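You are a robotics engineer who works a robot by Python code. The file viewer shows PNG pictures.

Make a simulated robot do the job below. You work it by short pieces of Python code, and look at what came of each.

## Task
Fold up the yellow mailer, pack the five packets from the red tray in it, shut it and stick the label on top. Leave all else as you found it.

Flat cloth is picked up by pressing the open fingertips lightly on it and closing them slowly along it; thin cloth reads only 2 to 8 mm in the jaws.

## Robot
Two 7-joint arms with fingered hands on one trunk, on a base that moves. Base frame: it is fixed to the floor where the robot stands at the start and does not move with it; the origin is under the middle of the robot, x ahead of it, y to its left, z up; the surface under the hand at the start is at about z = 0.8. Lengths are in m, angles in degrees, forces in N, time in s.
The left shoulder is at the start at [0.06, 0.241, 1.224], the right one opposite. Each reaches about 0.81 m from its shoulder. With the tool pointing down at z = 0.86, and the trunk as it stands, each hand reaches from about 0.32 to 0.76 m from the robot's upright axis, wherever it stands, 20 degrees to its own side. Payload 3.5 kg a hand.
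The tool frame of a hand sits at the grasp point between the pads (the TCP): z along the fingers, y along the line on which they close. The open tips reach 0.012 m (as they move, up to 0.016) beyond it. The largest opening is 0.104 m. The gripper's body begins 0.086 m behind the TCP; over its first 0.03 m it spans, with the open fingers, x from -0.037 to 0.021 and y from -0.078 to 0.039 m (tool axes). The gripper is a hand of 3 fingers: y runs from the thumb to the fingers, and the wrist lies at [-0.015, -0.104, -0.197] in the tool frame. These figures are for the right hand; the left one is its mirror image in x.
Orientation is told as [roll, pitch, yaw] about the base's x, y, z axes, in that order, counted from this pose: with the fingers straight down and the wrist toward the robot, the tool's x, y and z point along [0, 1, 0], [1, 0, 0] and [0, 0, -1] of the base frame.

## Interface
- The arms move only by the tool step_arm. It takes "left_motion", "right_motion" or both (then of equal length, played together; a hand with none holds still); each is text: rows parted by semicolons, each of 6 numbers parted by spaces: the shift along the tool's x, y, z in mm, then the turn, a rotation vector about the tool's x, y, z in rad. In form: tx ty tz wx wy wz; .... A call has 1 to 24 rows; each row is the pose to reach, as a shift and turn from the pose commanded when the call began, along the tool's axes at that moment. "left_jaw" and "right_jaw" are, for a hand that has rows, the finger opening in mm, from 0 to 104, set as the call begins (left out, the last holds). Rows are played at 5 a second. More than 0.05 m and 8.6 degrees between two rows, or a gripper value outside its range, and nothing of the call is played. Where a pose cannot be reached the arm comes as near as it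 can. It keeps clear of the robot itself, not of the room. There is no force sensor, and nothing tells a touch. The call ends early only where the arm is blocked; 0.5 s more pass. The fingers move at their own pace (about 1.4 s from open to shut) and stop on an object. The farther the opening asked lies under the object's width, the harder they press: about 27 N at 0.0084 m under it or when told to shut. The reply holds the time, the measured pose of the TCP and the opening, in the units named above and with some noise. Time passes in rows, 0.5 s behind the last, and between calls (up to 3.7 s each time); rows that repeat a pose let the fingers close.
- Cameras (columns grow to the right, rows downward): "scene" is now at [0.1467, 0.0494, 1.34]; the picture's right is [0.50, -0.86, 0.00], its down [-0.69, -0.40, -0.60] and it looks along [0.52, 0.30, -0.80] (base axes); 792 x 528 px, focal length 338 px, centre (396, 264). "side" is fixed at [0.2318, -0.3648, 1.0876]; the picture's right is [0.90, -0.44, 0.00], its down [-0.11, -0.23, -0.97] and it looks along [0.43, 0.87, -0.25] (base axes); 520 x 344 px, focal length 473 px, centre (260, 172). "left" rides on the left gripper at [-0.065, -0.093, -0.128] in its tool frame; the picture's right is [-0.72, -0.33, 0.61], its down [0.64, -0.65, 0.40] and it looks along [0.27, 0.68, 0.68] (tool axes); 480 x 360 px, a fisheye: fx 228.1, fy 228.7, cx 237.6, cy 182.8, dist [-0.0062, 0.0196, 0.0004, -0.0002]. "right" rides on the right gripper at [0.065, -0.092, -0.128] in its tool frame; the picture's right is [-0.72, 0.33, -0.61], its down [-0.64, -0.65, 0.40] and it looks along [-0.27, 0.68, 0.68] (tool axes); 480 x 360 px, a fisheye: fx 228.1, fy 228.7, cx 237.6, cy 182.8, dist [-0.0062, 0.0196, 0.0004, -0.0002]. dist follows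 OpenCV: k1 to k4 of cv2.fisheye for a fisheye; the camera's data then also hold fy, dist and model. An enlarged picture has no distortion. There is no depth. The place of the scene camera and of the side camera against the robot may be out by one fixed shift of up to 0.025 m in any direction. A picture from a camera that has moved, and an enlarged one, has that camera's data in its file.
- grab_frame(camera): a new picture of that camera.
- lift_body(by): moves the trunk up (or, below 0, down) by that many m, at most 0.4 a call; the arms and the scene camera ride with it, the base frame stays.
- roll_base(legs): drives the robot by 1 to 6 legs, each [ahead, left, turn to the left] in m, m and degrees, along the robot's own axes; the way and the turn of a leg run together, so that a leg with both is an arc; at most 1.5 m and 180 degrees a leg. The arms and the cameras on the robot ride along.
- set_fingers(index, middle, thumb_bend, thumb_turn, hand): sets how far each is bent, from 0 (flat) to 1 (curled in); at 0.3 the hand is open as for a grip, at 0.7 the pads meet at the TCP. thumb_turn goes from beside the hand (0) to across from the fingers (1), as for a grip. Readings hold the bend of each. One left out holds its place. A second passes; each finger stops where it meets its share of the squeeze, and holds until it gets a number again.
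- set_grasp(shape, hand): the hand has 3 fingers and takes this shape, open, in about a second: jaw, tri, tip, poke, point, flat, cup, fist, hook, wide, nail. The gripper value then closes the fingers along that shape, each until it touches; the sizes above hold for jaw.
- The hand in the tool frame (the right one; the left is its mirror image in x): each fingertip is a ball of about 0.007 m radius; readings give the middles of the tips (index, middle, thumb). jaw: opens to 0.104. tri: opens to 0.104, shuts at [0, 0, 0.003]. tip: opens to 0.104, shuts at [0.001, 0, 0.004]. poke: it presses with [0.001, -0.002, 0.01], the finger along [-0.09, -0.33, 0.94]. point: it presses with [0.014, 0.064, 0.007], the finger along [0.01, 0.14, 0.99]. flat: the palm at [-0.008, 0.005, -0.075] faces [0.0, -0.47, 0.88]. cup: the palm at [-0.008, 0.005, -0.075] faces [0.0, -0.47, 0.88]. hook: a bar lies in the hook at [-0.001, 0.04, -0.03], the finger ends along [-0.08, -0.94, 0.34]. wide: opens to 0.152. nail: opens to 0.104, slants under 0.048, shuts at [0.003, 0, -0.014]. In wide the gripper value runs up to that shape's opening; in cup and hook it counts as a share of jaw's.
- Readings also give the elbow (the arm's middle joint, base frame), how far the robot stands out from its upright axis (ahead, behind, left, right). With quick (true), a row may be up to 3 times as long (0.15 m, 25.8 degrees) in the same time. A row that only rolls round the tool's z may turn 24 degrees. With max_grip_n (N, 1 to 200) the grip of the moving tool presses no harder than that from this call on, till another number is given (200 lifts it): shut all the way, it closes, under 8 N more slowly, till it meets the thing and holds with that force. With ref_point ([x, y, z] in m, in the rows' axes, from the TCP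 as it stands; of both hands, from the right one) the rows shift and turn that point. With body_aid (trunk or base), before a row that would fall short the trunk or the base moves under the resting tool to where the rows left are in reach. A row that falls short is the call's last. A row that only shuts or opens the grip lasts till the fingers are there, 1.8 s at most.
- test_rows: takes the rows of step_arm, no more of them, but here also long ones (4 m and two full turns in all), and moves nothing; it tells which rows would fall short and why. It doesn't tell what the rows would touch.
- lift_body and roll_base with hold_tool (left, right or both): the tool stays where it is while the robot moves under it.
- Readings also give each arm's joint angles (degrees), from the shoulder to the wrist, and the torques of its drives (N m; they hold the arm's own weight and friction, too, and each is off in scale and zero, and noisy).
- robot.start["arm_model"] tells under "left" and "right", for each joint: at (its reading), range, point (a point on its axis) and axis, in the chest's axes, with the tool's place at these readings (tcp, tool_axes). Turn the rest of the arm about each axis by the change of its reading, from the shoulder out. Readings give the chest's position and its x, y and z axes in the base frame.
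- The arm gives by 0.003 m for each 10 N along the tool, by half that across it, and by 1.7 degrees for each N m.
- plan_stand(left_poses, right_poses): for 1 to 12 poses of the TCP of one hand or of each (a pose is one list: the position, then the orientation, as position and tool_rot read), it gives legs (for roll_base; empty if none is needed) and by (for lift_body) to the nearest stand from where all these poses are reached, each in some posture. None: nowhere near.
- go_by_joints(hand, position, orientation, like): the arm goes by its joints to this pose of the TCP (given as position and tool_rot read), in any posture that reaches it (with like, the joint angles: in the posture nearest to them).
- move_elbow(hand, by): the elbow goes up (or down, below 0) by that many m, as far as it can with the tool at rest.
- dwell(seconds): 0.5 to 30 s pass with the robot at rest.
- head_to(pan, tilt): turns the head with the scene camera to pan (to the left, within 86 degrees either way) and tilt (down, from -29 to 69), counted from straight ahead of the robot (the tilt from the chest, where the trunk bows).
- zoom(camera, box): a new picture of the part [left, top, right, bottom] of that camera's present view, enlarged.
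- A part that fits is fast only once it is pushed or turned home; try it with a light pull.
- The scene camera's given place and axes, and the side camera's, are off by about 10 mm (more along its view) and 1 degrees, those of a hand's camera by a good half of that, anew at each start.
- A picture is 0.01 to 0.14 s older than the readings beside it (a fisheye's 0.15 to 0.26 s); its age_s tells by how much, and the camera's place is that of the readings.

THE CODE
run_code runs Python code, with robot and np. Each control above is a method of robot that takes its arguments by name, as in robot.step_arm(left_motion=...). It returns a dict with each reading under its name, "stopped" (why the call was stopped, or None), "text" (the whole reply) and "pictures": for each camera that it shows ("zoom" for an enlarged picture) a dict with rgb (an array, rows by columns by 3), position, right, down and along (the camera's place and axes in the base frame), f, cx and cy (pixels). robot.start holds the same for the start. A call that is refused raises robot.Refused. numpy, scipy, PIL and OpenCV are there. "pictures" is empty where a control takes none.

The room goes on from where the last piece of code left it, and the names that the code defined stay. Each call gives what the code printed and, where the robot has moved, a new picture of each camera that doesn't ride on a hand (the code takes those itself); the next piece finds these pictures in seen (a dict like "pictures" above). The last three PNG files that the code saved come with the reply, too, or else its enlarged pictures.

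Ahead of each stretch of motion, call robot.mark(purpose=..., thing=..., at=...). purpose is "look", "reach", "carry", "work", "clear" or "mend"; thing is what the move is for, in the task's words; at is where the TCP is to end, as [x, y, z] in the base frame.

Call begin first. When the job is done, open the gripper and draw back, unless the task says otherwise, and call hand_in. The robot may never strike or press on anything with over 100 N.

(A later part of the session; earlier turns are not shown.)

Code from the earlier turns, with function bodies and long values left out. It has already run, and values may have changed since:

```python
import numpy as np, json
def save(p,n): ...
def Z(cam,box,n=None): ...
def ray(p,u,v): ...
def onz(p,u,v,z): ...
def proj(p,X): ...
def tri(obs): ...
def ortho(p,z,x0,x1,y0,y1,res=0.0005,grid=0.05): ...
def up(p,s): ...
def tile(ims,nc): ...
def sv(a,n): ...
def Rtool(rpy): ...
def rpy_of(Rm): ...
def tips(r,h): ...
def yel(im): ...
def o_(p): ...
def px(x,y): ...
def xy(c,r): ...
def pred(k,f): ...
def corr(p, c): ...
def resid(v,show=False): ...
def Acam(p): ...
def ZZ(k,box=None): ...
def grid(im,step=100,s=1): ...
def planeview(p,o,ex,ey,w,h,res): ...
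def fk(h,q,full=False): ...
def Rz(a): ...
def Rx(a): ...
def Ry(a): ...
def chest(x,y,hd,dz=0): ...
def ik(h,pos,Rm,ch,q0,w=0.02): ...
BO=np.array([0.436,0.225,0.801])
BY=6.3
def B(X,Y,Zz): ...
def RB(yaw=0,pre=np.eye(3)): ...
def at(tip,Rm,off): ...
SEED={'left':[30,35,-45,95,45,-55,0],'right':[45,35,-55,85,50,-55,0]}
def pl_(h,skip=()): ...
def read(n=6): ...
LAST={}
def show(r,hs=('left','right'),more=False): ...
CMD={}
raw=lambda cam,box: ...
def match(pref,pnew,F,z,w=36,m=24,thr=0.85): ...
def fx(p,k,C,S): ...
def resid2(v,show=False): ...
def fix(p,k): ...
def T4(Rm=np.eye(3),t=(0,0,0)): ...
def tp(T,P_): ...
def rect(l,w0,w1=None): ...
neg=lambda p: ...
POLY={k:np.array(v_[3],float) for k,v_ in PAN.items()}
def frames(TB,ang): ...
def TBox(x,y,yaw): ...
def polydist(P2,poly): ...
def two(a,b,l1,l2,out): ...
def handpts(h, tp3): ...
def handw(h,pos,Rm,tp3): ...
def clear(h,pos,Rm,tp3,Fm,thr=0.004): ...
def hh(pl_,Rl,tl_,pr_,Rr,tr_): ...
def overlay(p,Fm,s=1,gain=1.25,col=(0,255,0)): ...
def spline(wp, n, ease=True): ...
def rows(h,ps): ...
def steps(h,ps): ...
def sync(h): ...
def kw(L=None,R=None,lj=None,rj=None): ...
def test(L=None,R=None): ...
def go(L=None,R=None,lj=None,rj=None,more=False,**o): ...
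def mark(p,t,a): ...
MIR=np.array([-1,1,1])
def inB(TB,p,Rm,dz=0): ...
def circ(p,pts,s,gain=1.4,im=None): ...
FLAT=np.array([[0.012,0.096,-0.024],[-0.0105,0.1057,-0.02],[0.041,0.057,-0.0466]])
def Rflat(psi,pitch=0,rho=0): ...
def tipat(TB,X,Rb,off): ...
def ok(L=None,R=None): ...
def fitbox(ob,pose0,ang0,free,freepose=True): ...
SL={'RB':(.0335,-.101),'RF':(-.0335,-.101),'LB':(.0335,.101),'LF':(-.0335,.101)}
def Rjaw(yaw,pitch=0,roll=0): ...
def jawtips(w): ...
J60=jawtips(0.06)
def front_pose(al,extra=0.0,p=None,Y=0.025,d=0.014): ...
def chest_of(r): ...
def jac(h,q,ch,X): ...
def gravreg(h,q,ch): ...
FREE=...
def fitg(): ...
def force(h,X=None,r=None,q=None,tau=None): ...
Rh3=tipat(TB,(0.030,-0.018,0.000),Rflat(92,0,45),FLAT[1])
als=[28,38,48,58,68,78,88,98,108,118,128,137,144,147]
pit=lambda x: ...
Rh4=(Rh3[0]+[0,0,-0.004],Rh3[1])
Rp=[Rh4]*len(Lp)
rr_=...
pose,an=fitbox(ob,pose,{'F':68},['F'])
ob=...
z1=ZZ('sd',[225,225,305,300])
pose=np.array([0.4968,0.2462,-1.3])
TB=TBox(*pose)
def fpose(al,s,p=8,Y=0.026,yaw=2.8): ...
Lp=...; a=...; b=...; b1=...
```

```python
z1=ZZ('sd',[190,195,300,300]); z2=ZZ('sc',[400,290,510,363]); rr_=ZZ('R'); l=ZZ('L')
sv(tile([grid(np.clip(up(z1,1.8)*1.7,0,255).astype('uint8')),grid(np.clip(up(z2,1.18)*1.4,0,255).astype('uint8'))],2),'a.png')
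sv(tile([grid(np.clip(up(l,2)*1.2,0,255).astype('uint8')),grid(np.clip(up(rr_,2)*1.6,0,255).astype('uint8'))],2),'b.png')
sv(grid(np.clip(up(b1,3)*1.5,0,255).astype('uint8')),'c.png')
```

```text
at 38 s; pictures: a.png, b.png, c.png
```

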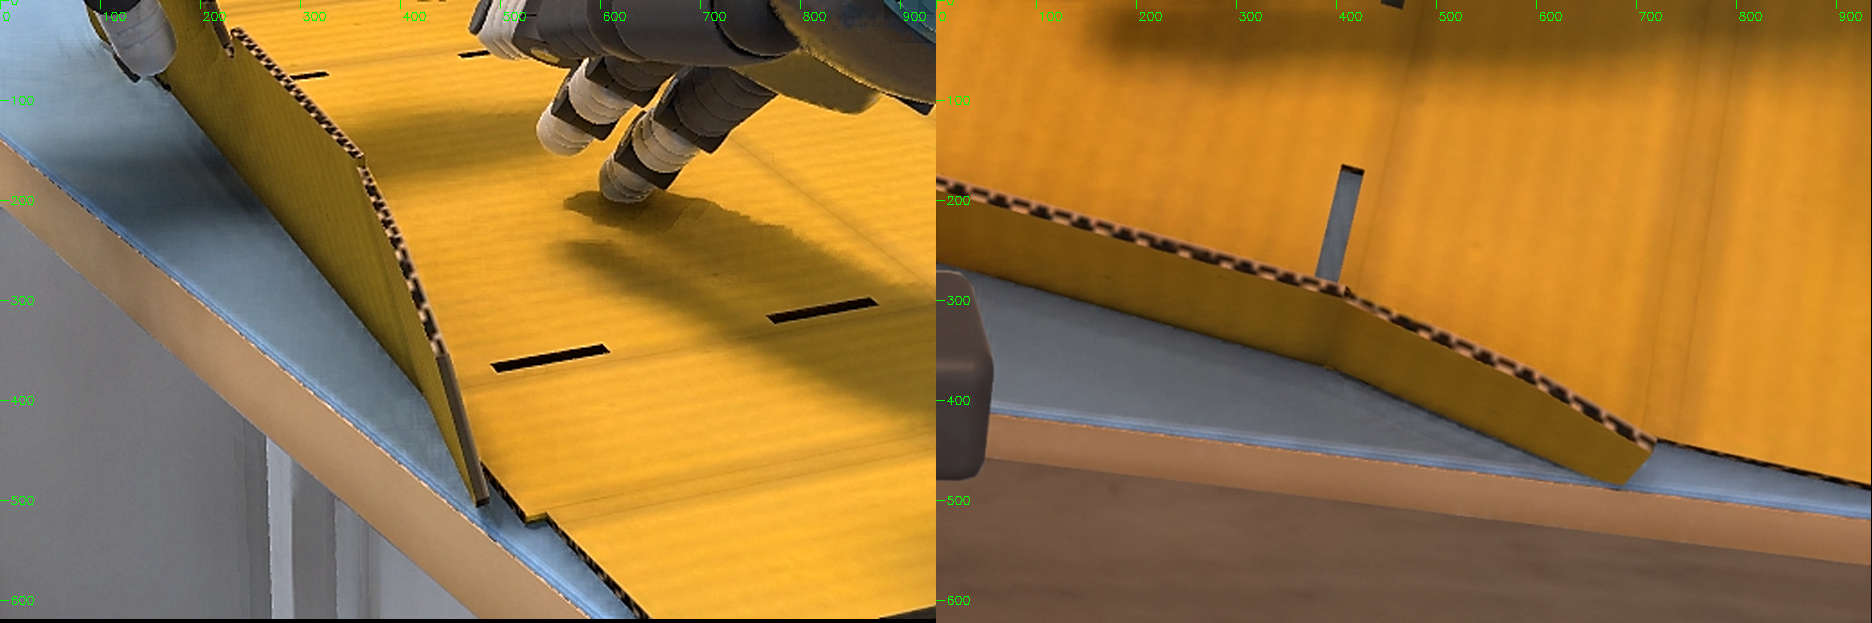

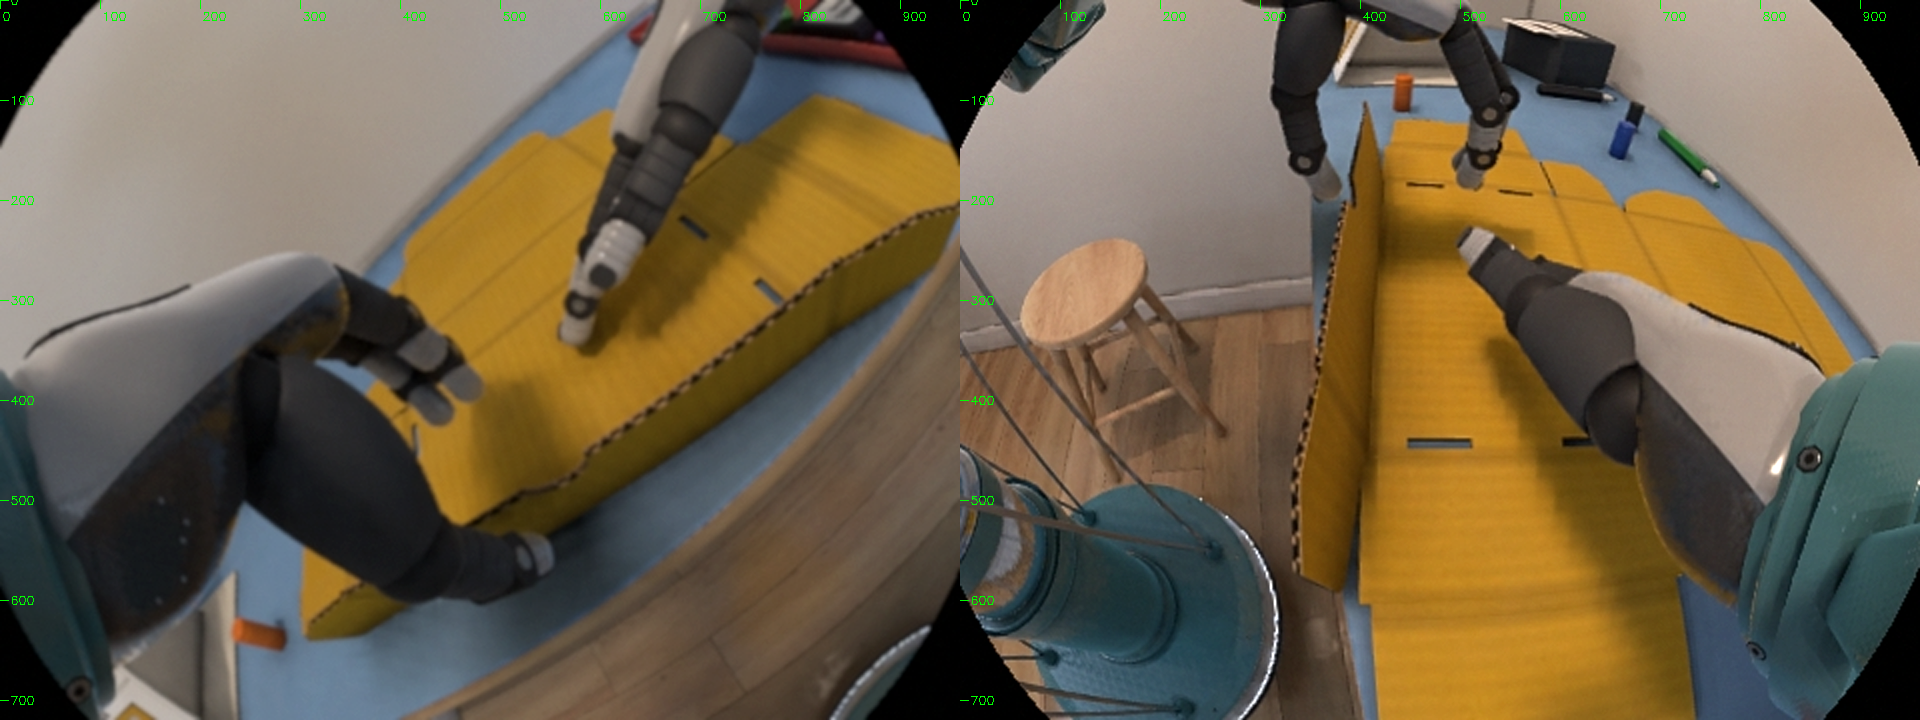

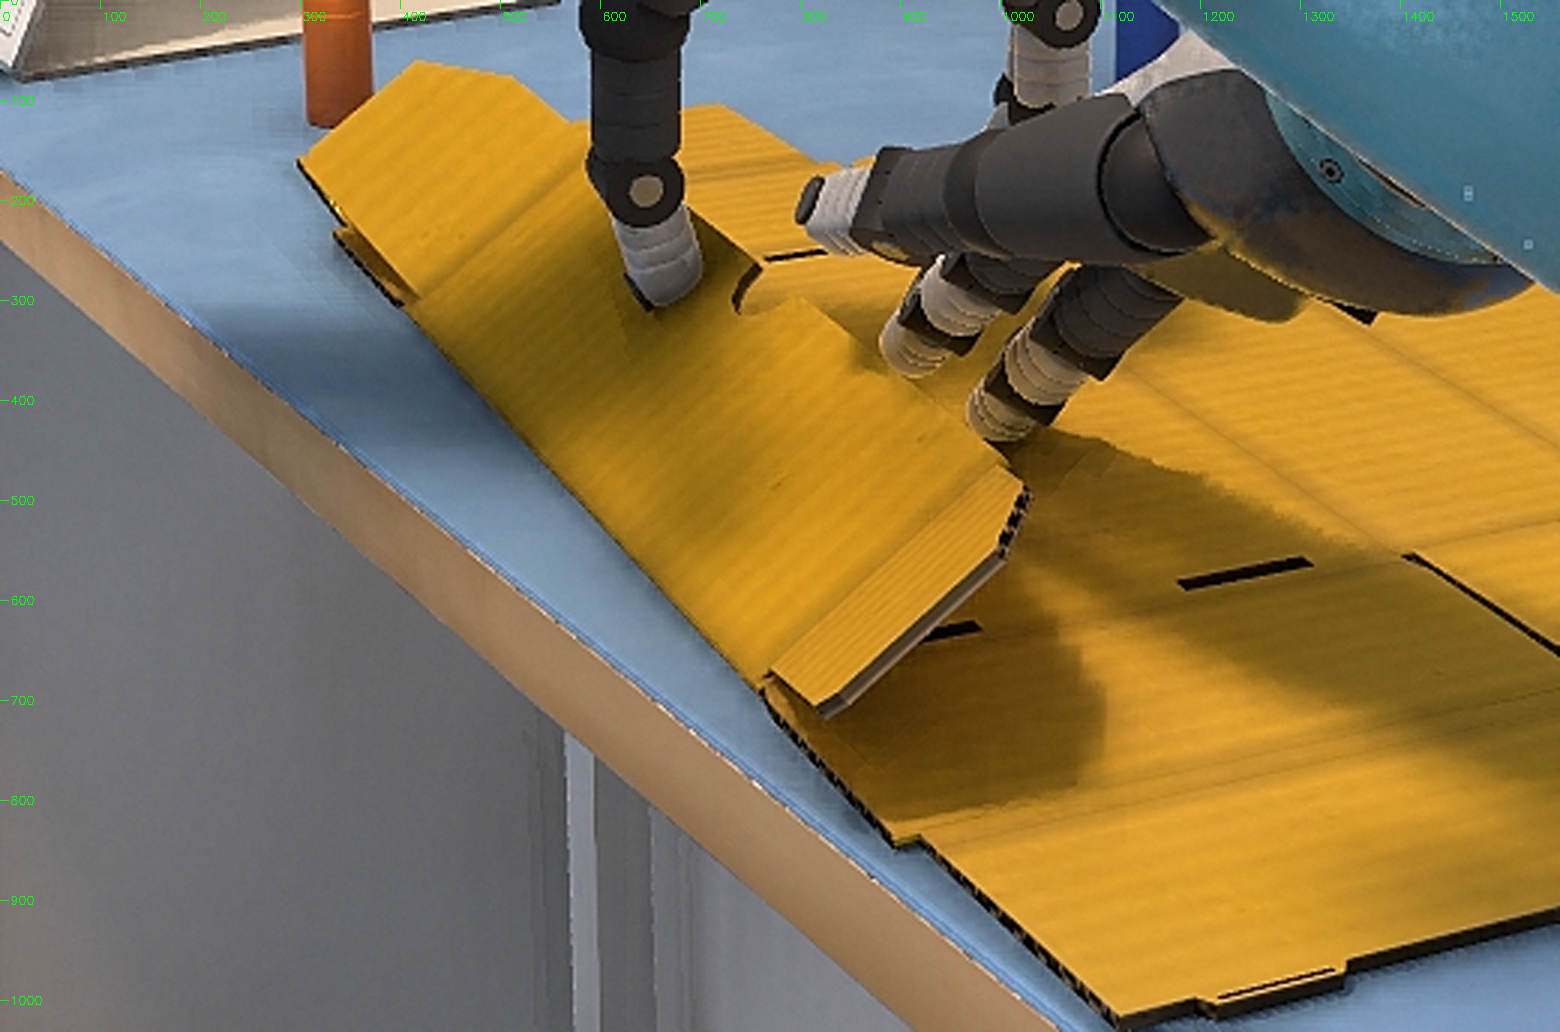

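```python
ob=[(z1,1.8,550,358,'base',SL['RF']),(z1,1.8,822,310,'base',SL['RB']),(a,1.5,1078,513,'RI',(.0545,-.058)),(a,1.5,188,62,'LI',(.0545,-.058)),(a,1.5,947,56,'DR',(.0485,.054)),
(l,2,769,290,'base',SL['RF']),(rr_,2,480,443,'base',SL['RF']),(rr_,2,466,185,'base',SL['LF']),(rr_,2,556,193,'base',SL['LB']),
(z1,1.8,361,157,'F',(.057,.1045,0)),(z2,1.18,410,289,'F',(.057,.1045,0)),(z1,1.8,236,33,'F',(.057,.011,0)),(z1,1.8,443,353,'FR',(.0595,-.04,0)),(z2,1.18,717,445,'FR',(.0595,-.04,0)),(l,2,306,626,'FL',(.0595,.04,0)),(rr_,2,406,103,'FL',(.035,.053,0))]
pose,an=fitbox(ob,pose,{'F':72,'FR':-12,'FL':-5},['F','FR','FL']); TB=TBox(*pose)
sv(tile([overlay(z1,frames(TB,an),1.8,1.6),overlay(a,frames(TB,an),1.18)],2),'a.png')
fitbox([(b1,3,1003,558,'FR',(.0595,-.04,0)),(b1,3,1027,490,'FR',(.035,-.053,0)),(b1,3,800,297,'F',(.057,.011,-.0015)),(b1,3,760,263,'F',(.057,-.011,-.0015)),(b1,3,416,60,'FL',(.0595,.04,0)),(b1,3,1245,574,'base',SL['RB']),(b1,3,1118,1018,'RI',(.0545,-.058)),(b1,3,335,233,'LO',(.057,.065))],pose,{'F':138,'FR':-30,'FL':-15},['F','FR','FL'])
print(np.round(tp(np.linalg.inv(TB),np.r_[tips(LAST,'left'),tips(LAST,'right')])*1000,1))
```

```text
pose [ 0.5027  0.2449 -3.1641] {'F': 75.4, 'FR': -7.9, 'FL': -1.7} res [0.7 0.4 0.6 0.3 0.6 3.  0.7 1.1 0.6 1.1 0.9 0.1 1.1 0.9 3.2 2.2]
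pose [ 0.4961  0.2444 -1.214 ] {'F': 145.1, 'FR': -23.3, 'FL': -24.7} res [0.4 0.7 0.4 0.8 0.4 0.2 0.3 0.6]
[[-18.   23.6  52.9]
 [-19.2  40.9  52.4]
 [-92.6  24.   44.4]
 [  2.9 -20.4  22.9]
 [ 20.8 -18.5   6.7]
 [-22.4 -48.4  61.4]]
at 38 s; pictures: a.png
```

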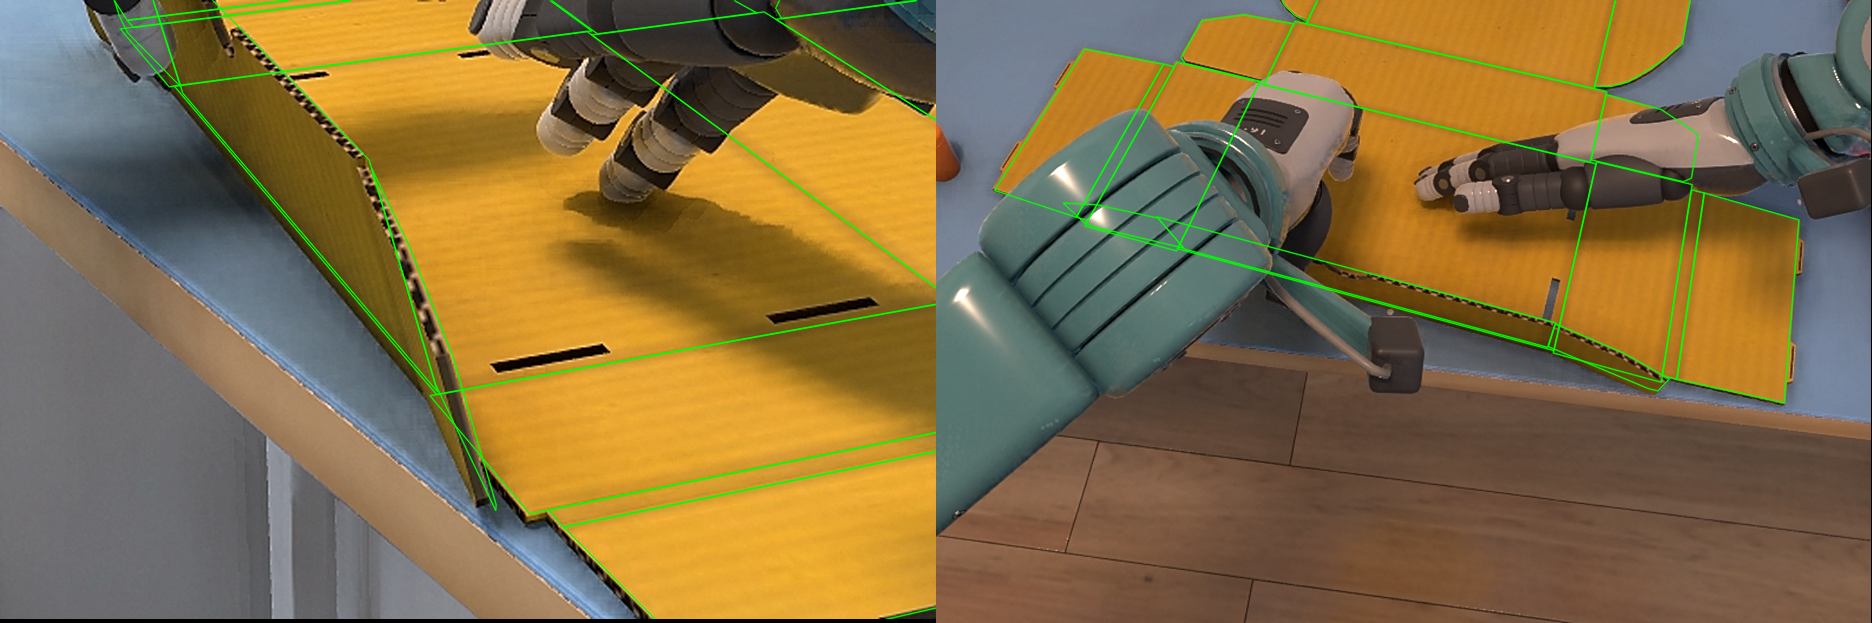

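```python
TZ=0.8005; BO[2]=TZ; TB=TBox(*pose); TB1=TBox(BO[0],BO[1],BY); ANG=dict(an)
def dists(h,pos,Rm,tp3,Fm):
    Pw,rad,nm=handw(h,pos,Rm,tp3); D={}
    for k,T in Fm.items():
        l=(Pw-T[:3,3])@T[:3,:3]; D[k]=np.hypot(polydist(l[:,:2],POLY[k]),l[:,2])-0.0015-rad
    return D,Pw,rad,nm
def back_pose(al,s,Y,psi,pitch,rho,k,TBx=None,off=0.0085):
    a_=np.radians(al); X=np.array([0.0635,Y,0.0015])+s*np.array([np.cos(a_),0,np.sin(a_)])+off*np.array([np.sin(a_),0,-np.cos(a_)])
    return tipat(TB1 if TBx is None else TBx,X,Rflat(psi,pitch,rho),FLAT[k])
ch=chest_of(LAST)
def plane_clear(ps,al,k):
    # clearance of the hand, bar the pushing tip, from the raised panels, counted on the outer side
    Fm=frames(TB1,{'K':al}); Pw,rad,nm=handw('right',*ps,FLAT); out=[]
    far=np.linalg.norm(Pw-(ps[0]+ps[1]@FLAT[k]),axis=1)>0.02
    for kk in('K','KR','lid','DR'):
        T=Fm[kk]; l=(Pw-T[:3,3])@T[:3,:3]; pd=polydist(l[:,:2],POLY[kk])
        d=np.where(pd>0,np.hypot(pd,np.minimum(l[:,2],0)),-l[:,2])-0.0015-rad; out.append(d[far].min())
    return np.array(out+[(Pw[:,2]-rad).min()-TZ-0.004])
import itertools
for al,s in[(35,.066),(50,.057),(70,.052),(90,.049),(115,.046),(140,.043)]:
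    best=[]
    for psi,pitch,rho,k in itertools.product((85,95,105,115),(0,10,20),(-60,-30,0,30,60),(0,1)):
        ps=back_pose(al,s,-0.075,psi,pitch,rho,k); c=plane_clear(ps,al,k); best.append((min(c.min(),0.006)-1e-5*(abs(psi-85)+abs(rho)/3),psi,pitch,rho,k,c))
    best.sort(key=lambda x:-x[0]); n=0
    for b_ in best[:60]:
        ps=back_pose(al,s,-0.075,*b_[1:5]); q,err,mg,el=ik('right',*ps,ch,SEED['right'])
        if err<0.002 and q[3]>25:
            print(al,b_[1:5],np.round(b_[5]*1000),np.round(q)); n+=1
            if n==3: break
```

```text
35 (95, 20, -30, 1) [ -8. -15.  -7. -17.   7.] [  50.   17.  -27.   36.   93.  -76. -133.]
35 (95, 20, -60, 1) [  2.  -5.  -7. -18.  -6.] [  48.   15.  -21.   37.   91.  -74. -162.]
35 (85, 20, -60, 1) [ -1. -15.  -7. -20.  -6.] [  35.   21.  -20.   60.   90.  -63. -147.]
50 (95, 20, -60, 1) [ -1. -10.  -6. -12.   1.] [  43.   19.  -22.   49.   92.  -73. -156.]
50 (95, 20, 30, 0) [  1.  -5.  -6. -13.  17.] [ 52.  17. -36.  32.  97. -84. -76.]
50 (105, 10, -30, 1) [-10. -14.  -6. -13.  22.] [  56.   20.  -42.   40.   93.  -78. -129.]
70 (115, 10, -60, 1) [ 4.  4.  2.  2. 21.] [  63.   12.  -39.   26.   93.  -85. -170.]
70 (115, 0, -60, 1) [ 3.  2. -0. -0. 27.] [  61.   20.  -50.   48.   93.  -78. -154.]
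70 (105, 20, -60, 1) [ 1. -3.  1.  1.  9.] [  51.   16.  -26.   36.   94.  -82. -165.]
90 (115, 0, -30, 0) [ 6.  4.  3.  4. 39.] [  63.   21.  -58.   52.   94.  -77. -120.]
90 (115, 10, -30, 0) [ 5.  2.  4.  5. 39.] [  61.   16.  -48.   36.   96.  -83. -133.]
90 (115, 10, 0, 0) [ 7.  2.  6.  2. 37.] [  64.   13.  -51.   26.   95.  -88. -110.]
115 (105, 0, -60, 0) [ 6.  9.  6.  7. 36.] [  53.   32.  -54.   78.   90.  -65. -130.]
115 (115, 0, -30, 0) [10.  7. 10. 11. 36.] [  60.   25.  -59.   61.   94.  -75. -116.]
115 (115, 20, -60, 0) [ 7.  9.  7.  9. 24.] [  53.   15.  -32.   40.   97.  -86. -164.]
140 (85, 0, 60, 1) [ 9. 13.  6. 12. 25.] [ 37.  46. -51. 102.  89. -63.   8.]
140 (85, 10, 60, 1) [ 8. 10.  7. 10. 25.] [ 26.  42. -40.  97.  96. -64.  -7.]
140 (105, 0, 0, 0) [ 9. 14. 15.  6. 21.] [ 54.  33. -60.  74.  92. -71. -75.]
at 38 s; pictures: none, as the robot has not moved
```

```python
J3=jawtips(0.003)
pPin=np.array([-0.0635-0.031*np.cos(np.radians(75)),0.012,0.0015+0.031*np.sin(np.radians(75))])-Rjaw(0,15)@[0,0,0.0035]; RPin=Rjaw(0,15)
Lg=inB(TB,pPin,RPin); Lp=spline([CMD['left'],Lg],3,False)+[Lg]*3
c=CMD['right']; Rup=tipat(TB,(0.075,-0.085,0.06),Rflat(88,6,25),FLAT[1])
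Rp=[(c[0]+[0,0,0.016],c[1])]+spline([(c[0]+[0,0,0.016],c[1]),Rup],5)
print([clear('right',*x,FLAT,frames(TB,ANG)) for x in Rp],[hh(*x,J60,*y,FLAT)[0] for x,y in zip(Lp,Rp)])
if ok(Lp,Rp):
    mark('reach','front wall of the yellow mailer',Lg[0]); r=go(Lp,Rp,lj=0,more=True)
    FREE['right'].append((LAST['right_joint angles'],LAST['right_joint torques'],chest_of(LAST)))
    r=robot.set_fingers(hand='right',thumb_bend=0.58); show(r,more=True)
    b=ZZ('sd',[130,130,400,310]); a=ZZ('sc',[250,190,600,420])
    sv(overlay(b,frames(TB,ANG),2),'b.png'); sv(overlay(a,frames(TB,ANG),1.5),'a.png')
```

```text
[['base/middle:3'], [], [], [], [], []] [33, 39, 58, 83, 103, 113]
t 39.3 stopped: None
left: p[0.4296, 0.2618, 0.835] r[0.0, -14.8, -3.2] w0.0201 b[0.64, 0.64, 0.6, 1.0] q[13.6, 20.4, -49.6, 119.9, -14.8, -68.5, 43.4] dev mm [-1.4  0.9 -0.3] deg [ 0.   0.2 -0. ]
   tips(tool) [[-0.0062, 0.014, 0.005], [0.0109, 0.014, 0.0039], [0.0003, -0.0206, 0.003]] tau [5.16, -1.01, 2.36, 5.48, -0.43, 0.55, 0.01] elbow [0.0806, 0.4703, 0.9372]
right: p[0.5187, 0.0619, 0.8403] r[20.1, -2.9, 68.4] w0.0 b[0.0, 0.0, 0.32, 0.0] q[51.8, 44.6, -62.0, 84.4, 98.7, -54.4, -32.0] dev mm [-0.4 -2.6  0.6] deg [-0.2 -0.  -0.2]
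   tips(tool) [[0.0119, 0.0962, -0.024], [-0.0106, 0.1061, -0.0195], [0.0408, 0.0568, -0.0466]] tau [13.0, 3.54, 5.13, 2.99, 0.42, 0.35, 0.22] elbow [0.3394, -0.251, 1.0686]
t 40.6 stopped: None
left: p[0.4298, 0.2619, 0.8349] r[-0.3, -14.8, -3.0] w0.0001 b[0.71, 0.71, 0.68, 1.0] q[13.6, 20.4, -49.5, 119.9, -14.8, -68.5, 43.4] dev mm [-1.2  1.  -0.4] deg [-0.3  0.2  0.1]
   tips(tool) [[-0.0059, 0.0021, 0.0045], [0.0079, 0.0034, 0.003], [0.0, -0.0089, 0.0021]] tau [4.66, -0.61, 2.1, 5.64, -0.43, 0.64, 0.02] elbow [0.0806, 0.4703, 0.9372]
right: p[0.5185, 0.0624, 0.8402] r[20.1, -2.9, 68.4] w0.0809 b[0.0, 0.0, 0.81, 0.06] q[51.8, 44.6, -62.0, 84.4, 98.6, -54.4, -31.9] dev mm [-0.6 -2.1  0.5] deg [-0.2 -0.  -0.2]
   tips(tool) [[0.0119, 0.0962, -0.024], [-0.0106, 0.1061, -0.0195], [0.0747, 0.0323, -0.0554]] tau [12.96, 3.81, 5.43, 2.69, 0.51, 0.28, 0.18] elbow [0.3394, -0.251, 1.0686]
at 41 s; pictures: scene, side, b.png, a.png
```

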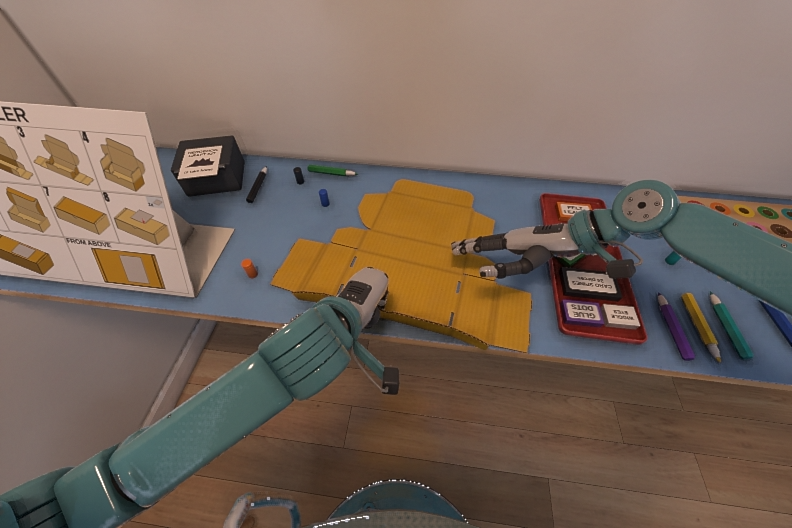

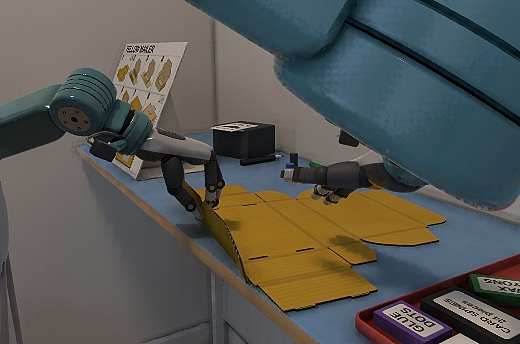

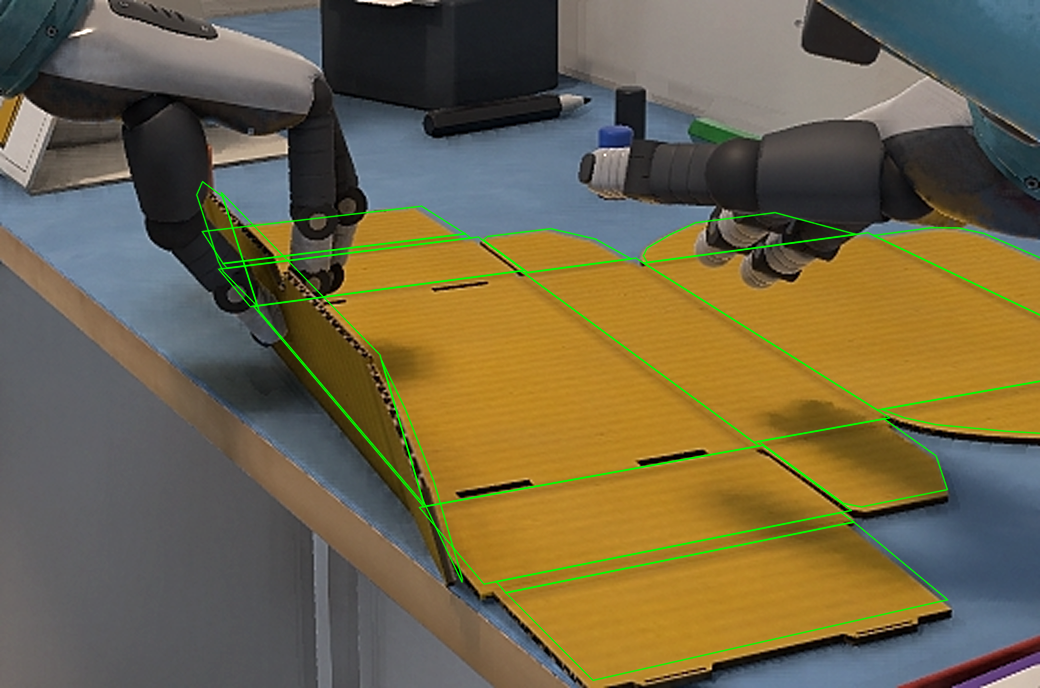

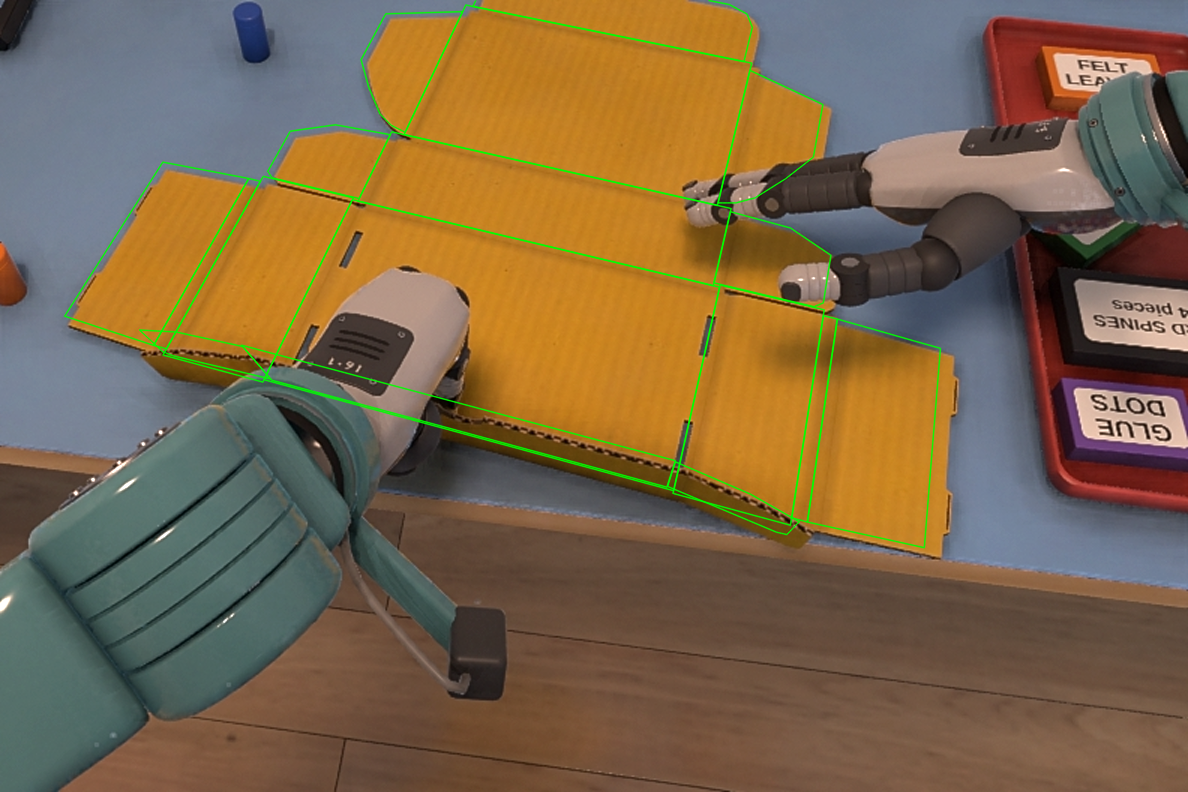

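```python
FLAT=np.array([[0.012,0.096,-0.024],[-0.0106,0.106,-0.0197],[0.0747,0.0323,-0.0554]])
ob=[(b,2,495,489,'base',SL['RF']),(b,2,672,458,'base',SL['RB']),(b,2,460,286,'base',SL['LB']),(a,1.5,940,557,'RI',(.0545,-.058)),(a,1.5,953,356,'RI',(.0545,.058)),(a,1.5,168,170,'LI',(.0545,-.058)),(a,1.5,69,324,'LI',(.0545,.058)),(a,1.5,351,249,'base',SL['LB']),(a,1.5,706,336,'base',SL['RB']),
(b,2,372,358,'F',(.057,.1045,0)),(a,1.5,676,470,'F',(.057,.1045,0)),(a,1.5,810,533,'FR',(.0595,-.04,0)),(a,1.5,142,353,'FL',(.0595,.04,0))]
pose,ANG=fitbox(ob,pose,ANG,['F','FR','FL']); TB=TBox(*pose)
HB=np.linalg.inv(TB)@T4(CMD['left'][1],CMD['left'][0]); print(np.round(HB[:3,3],4))
def held(TBx): T=TBx@HB; return (T[:3,3],T[:3,:3])
def tilt(TBx,tau,Xe=-0.030): return TBx@T4(t=(Xe,0,0))@T4(Ry(-tau))@T4(t=(-Xe,0,0))
Rw=tipat(TB1,(0.165,-0.175,0.048),Rflat(84,18,0),FLAT[0])
Ft=frames(tilt(TB1,24),{**ANG,'K':-8,'lid':-4})
print(clear('right',*Rw,FLAT,Ft,0.01),ik('right',*Rw,ch,SEED['right'])[:2],np.round(tp(np.linalg.inv(TB1),tp(Ft['DR'],[[0.03,0.035,0],[0.0485,0.06,0]])),3))
Pw,rad,nm=handw('right',*Rw,FLAT); print('cam low',(Pw[:,2]-rad)[nm=='cam'].min())
n=10; u=np.arange(1,n+1)/n; u=u-0.7*np.sin(2*np.pi*u)/(2*np.pi); p1=np.array([BO[0],BO[1],BY])
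Lp=[held(TBox(*(pose+(p1-pose)*x))) for x in u]+[held(tilt(TB1,x)) for x in(3,8,14,20,24,26)]
Rp=spline([CMD['right'],Rw],10)+[Rw]*6
print(clear('left',*Lp[-1],J3,frames(tilt(TB1,26),ANG)))
test(Lp,Rp)
```

```text
pose [ 0.4984  0.2396 -3.114 ] {'F': 76.7, 'FR': -7.6, 'FL': -8.1} res [0.8 0.4 1.1 2.4 1.7 0.9 0.4 0.2 0.5 1.3 4.4 0.1 0.7]
[-0.0684  0.0176  0.0348]
[] (array([  60.78167691,   20.18287502,  -22.22078419,   13.64900972,
         87.67434229,  -81.23011608, -110.79503109]), np.float64(0.004118585109840154)) [[ 0.144 -0.126  0.063]
 [ 0.169 -0.145  0.068]]
cam low 0.8713146827522059
['F/index:3', 'F/middle:3', 'F/thumb:-2']
steps (12, np.float64(6.0)) (21, np.float64(4.5)) left hand would fall short: row 12, 13, 14, 15, 16 (row 12: the arm would meet the robot's body; short by 0.007 m and 7.0 degrees; another posture of the arm reaches the last pose; with body_aid the robot looks for a place from which the rows are in reach)
right hand would fall short: row 10, 11, 12, 13, 14, 15, 16 (row 10: the arm is stretched; short by 0.004 m and 1.0 degrees; the last pose is in reach with the trunk moved by -0.1 m; with body_aid the robot looks for a place from which the rows are in reach)
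left fingertips at the last pose, as now bent (base frame): [[0.359, 0.228, 0.812], [0.358, 0.242, 0.814], [0.349, 0.233, 0.807]]
right fingertips at the last pose, as now bent (base frame): [[0.619, 0.067, 0.847], [0.642, 0.078, 0.846], [0.555, -0.004, 0.857]]
at 41 s; pictures: scene, side
```

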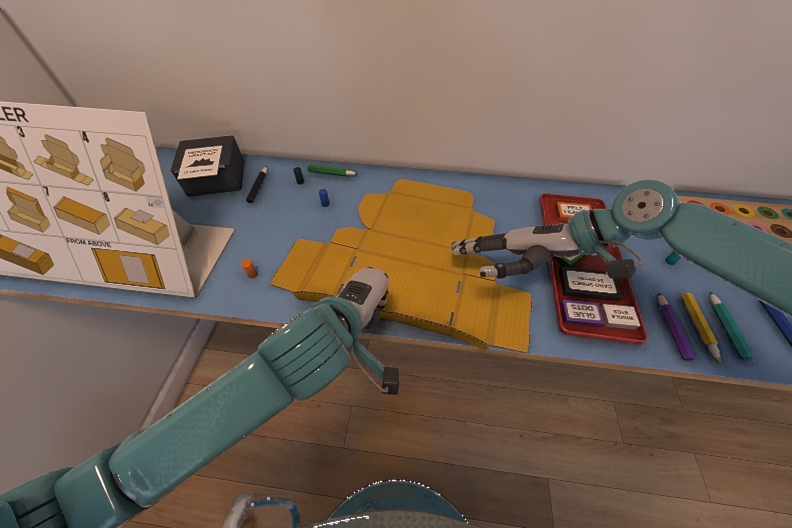

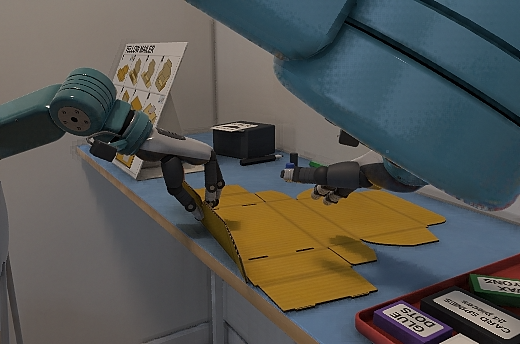

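```python
def lev(tau):
    p,Rm=held(TB1); h=np.array([-0.0635,0,0.0015]); return (p+tp(tilt(TB1,tau),h)-tp(TB1,h),Rm)
Rw=tipat(TB1,(0.158,-0.172,0.046),Rflat(76,17,0),FLAT[0])
Lp=[held(TBox(*(pose+(p1-pose)*x))) for x in u]+[lev(x) for x in(4,11,18,23,25)]
Rp=spline([CMD['right'],Rw],10)+[Rw]*5
print(clear('right',*Rw,FLAT,Ft,0.012)); test(Lp,Rp)
J50=jawtips(0.05)
for yaw,pitch,Y in[(0,25,-0.05),(-15,25,-0.05),(-30,25,-0.05),(-30,20,-0.05),(-15,25,-0.02)]:
    hf=tipat(TB1,(0.002,Y,0.003),Rjaw(yaw,pitch),J50[0]*MIR)
    t=robot.test_rows(left_motion=rows('left',[Lp[9],Lp[-1],hf]))['text']
    print(yaw,pitch,Y,clear('left',*hf,J50,frames(TB1,{**ANG,'K':138})),t[:120])
```

```text
[]
steps (12, np.float64(1.6)) (19, np.float64(3.8)) every row is in reach
left fingertips at the last pose, as now bent (base frame): [[0.372, 0.229, 0.817], [0.371, 0.243, 0.818], [0.36, 0.234, 0.816]]
right fingertips at the last pose, as now bent (base frame): [[0.612, 0.069, 0.845], [0.636, 0.077, 0.843], [0.539, 0.007, 0.856]]
0 25 -0.05 ['base/index:-7', 'base/middle:-8', 'base/thumb:-0', 'F/thumb1:2', 'F/thumb:-0', 'F/palm:3', 'lid/index1:-3', 'lid/middle1:-7', 'lid/middle:-5', 'lid/palm:-4', 'table/middle:-5'] every row is in reach
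left fingertips at the last pose, as now bent (base frame): [[0.416, 0.172, 0.789], [0.415, 0.186,
-15 25 -0.05 ['base/index:-7', 'base/middle:-8', 'base/thumb:-2', 'F/thumb1:-0', 'F/thumb:-2', 'F/palm:0', 'K/middle:2', 'lid/index1:-3', 'lid/middle1:-11', 'lid/middle:-9', 'lid/palm:-9', 'table/middle:-5'] every row is in reach
left fingertips at the last pose, as now bent (base frame): [[0.416, 0.179, 0.789], [0.419, 0.193,
-30 25 -0.05 ['base/index:-7', 'base/middle:-8', 'base/thumb:-9', 'F/thumb1:-8', 'F/thumb:-9', 'F/palm:-2', 'K/middle1:1', 'K/middle:-2', 'lid/index1:-4', 'lid/middle1:-9', 'lid/middle:-9', 'lid/palm:-15', 'table/middle:-5'] every row is in reach
left fingertips at the last pose, as now bent (base frame): [[0.418, 0.186, 0.789], [0.424, 0.199,
-30 20 -0.05 ['base/index:-7', 'base/middle:-8', 'base/thumb:-10', 'F/thumb1:-12', 'F/thumb:-11', 'K/middle1:-2', 'K/middle:-5', 'lid/index1:-10', 'lid/index:3', 'lid/middle1:-7', 'lid/middle:-8', 'lid/palm:-14', 'lid/wrist:2', 'tuck/wrist:-4', 'table/middle:-5'] every row is in reach
left fingertips at the last pose, as now bent (base frame): [[0.417, 0.187, 0.792], [0.424, 0.199,
-15 25 -0.02 ['base/index:-7', 'base/middle:-8', 'base/thumb:-2', 'F/thumb1:-0', 'F/thumb:-2', 'F/palm:0', 'K/middle:2', 'lid/index1:-3', 'lid/middle1:-11', 'lid/middle:-9', 'lid/palm:-9', 'table/middle:-5'] every row is in reach
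left fingertips at the last pose, as now bent (base frame): [[0.413, 0.209, 0.789], [0.416, 0.223,
at 41 s; pictures: scene, side
```

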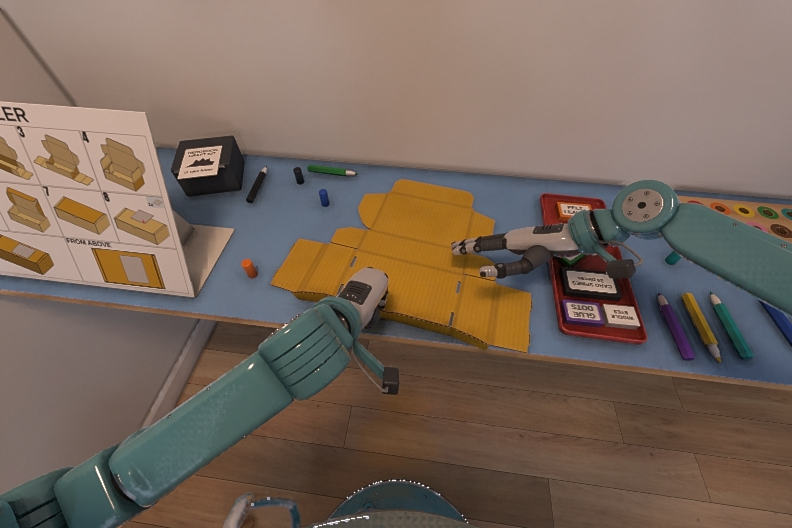

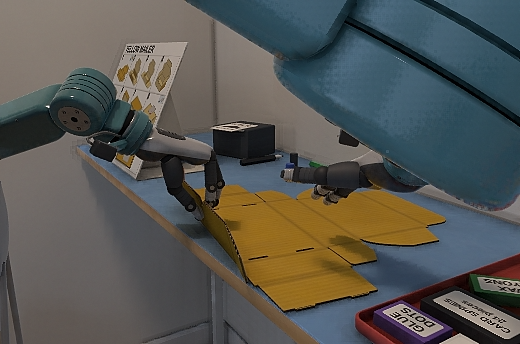

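```python
if ok(Lp,Rp):
    mark('carry','yellow mailer blank over the table edge',Lp[-1][0]); r=go(Lp,Rp,more=True)
    b=ZZ('sd',[100,110,440,335]); a=ZZ('sc',[250,190,600,420]); rr_=ZZ('R')
    Ft=frames(tilt(TB1,24),{**ANG,'F':100,'K':-8,'lid':-4})
    sv(tile([overlay(b,Ft,1.8),overlay(rr_,Ft,1.8,1.6)],2),'b.png'); sv(grid(overlay(a,Ft,1.5)),'a.png')
```

```text
t 44.1 stopped: None
left: p[0.3665, 0.2332, 0.8221] r[-0.1, -15.1, 5.9] w0.0001 b[0.71, 0.71, 0.68, 1.0] q[2.4, 15.3, -55.5, 123.0, -35.4, -75.0, 52.2] dev mm [-2.1 -2.1  1.1] deg [-0.1 -0.1 -0.4]
   tips(tool) [[-0.0059, 0.0021, 0.0045], [0.0094, 0.0036, 0.0024], [0.0, -0.0089, 0.0021]] tau [2.47, -1.52, 1.07, 4.84, -0.29, 0.62, 0.02] elbow [0.028, 0.4358, 0.9257]
right: p[0.6107, -0.0156, 0.794] r[0.1, -16.7, 82.2] w0.1204 b[0.0, 0.0, 0.39, 0.08] q[48.1, 36.9, -47.2, 50.6, 112.9, -61.9, -90.3] dev mm [-1.8 -1.3 -1.5] deg [-0.3  0.1 -0.1]
   tips(tool) [[0.0119, 0.0962, -0.024], [-0.0101, 0.1062, -0.0192], [0.0979, 0.0043, -0.0727]] tau [14.09, 4.99, 4.41, 2.89, 0.61, -0.13, 0.3] elbow [0.3445, -0.2185, 1.0466]
at 44 s; pictures: scene, side, b.png, a.png
```

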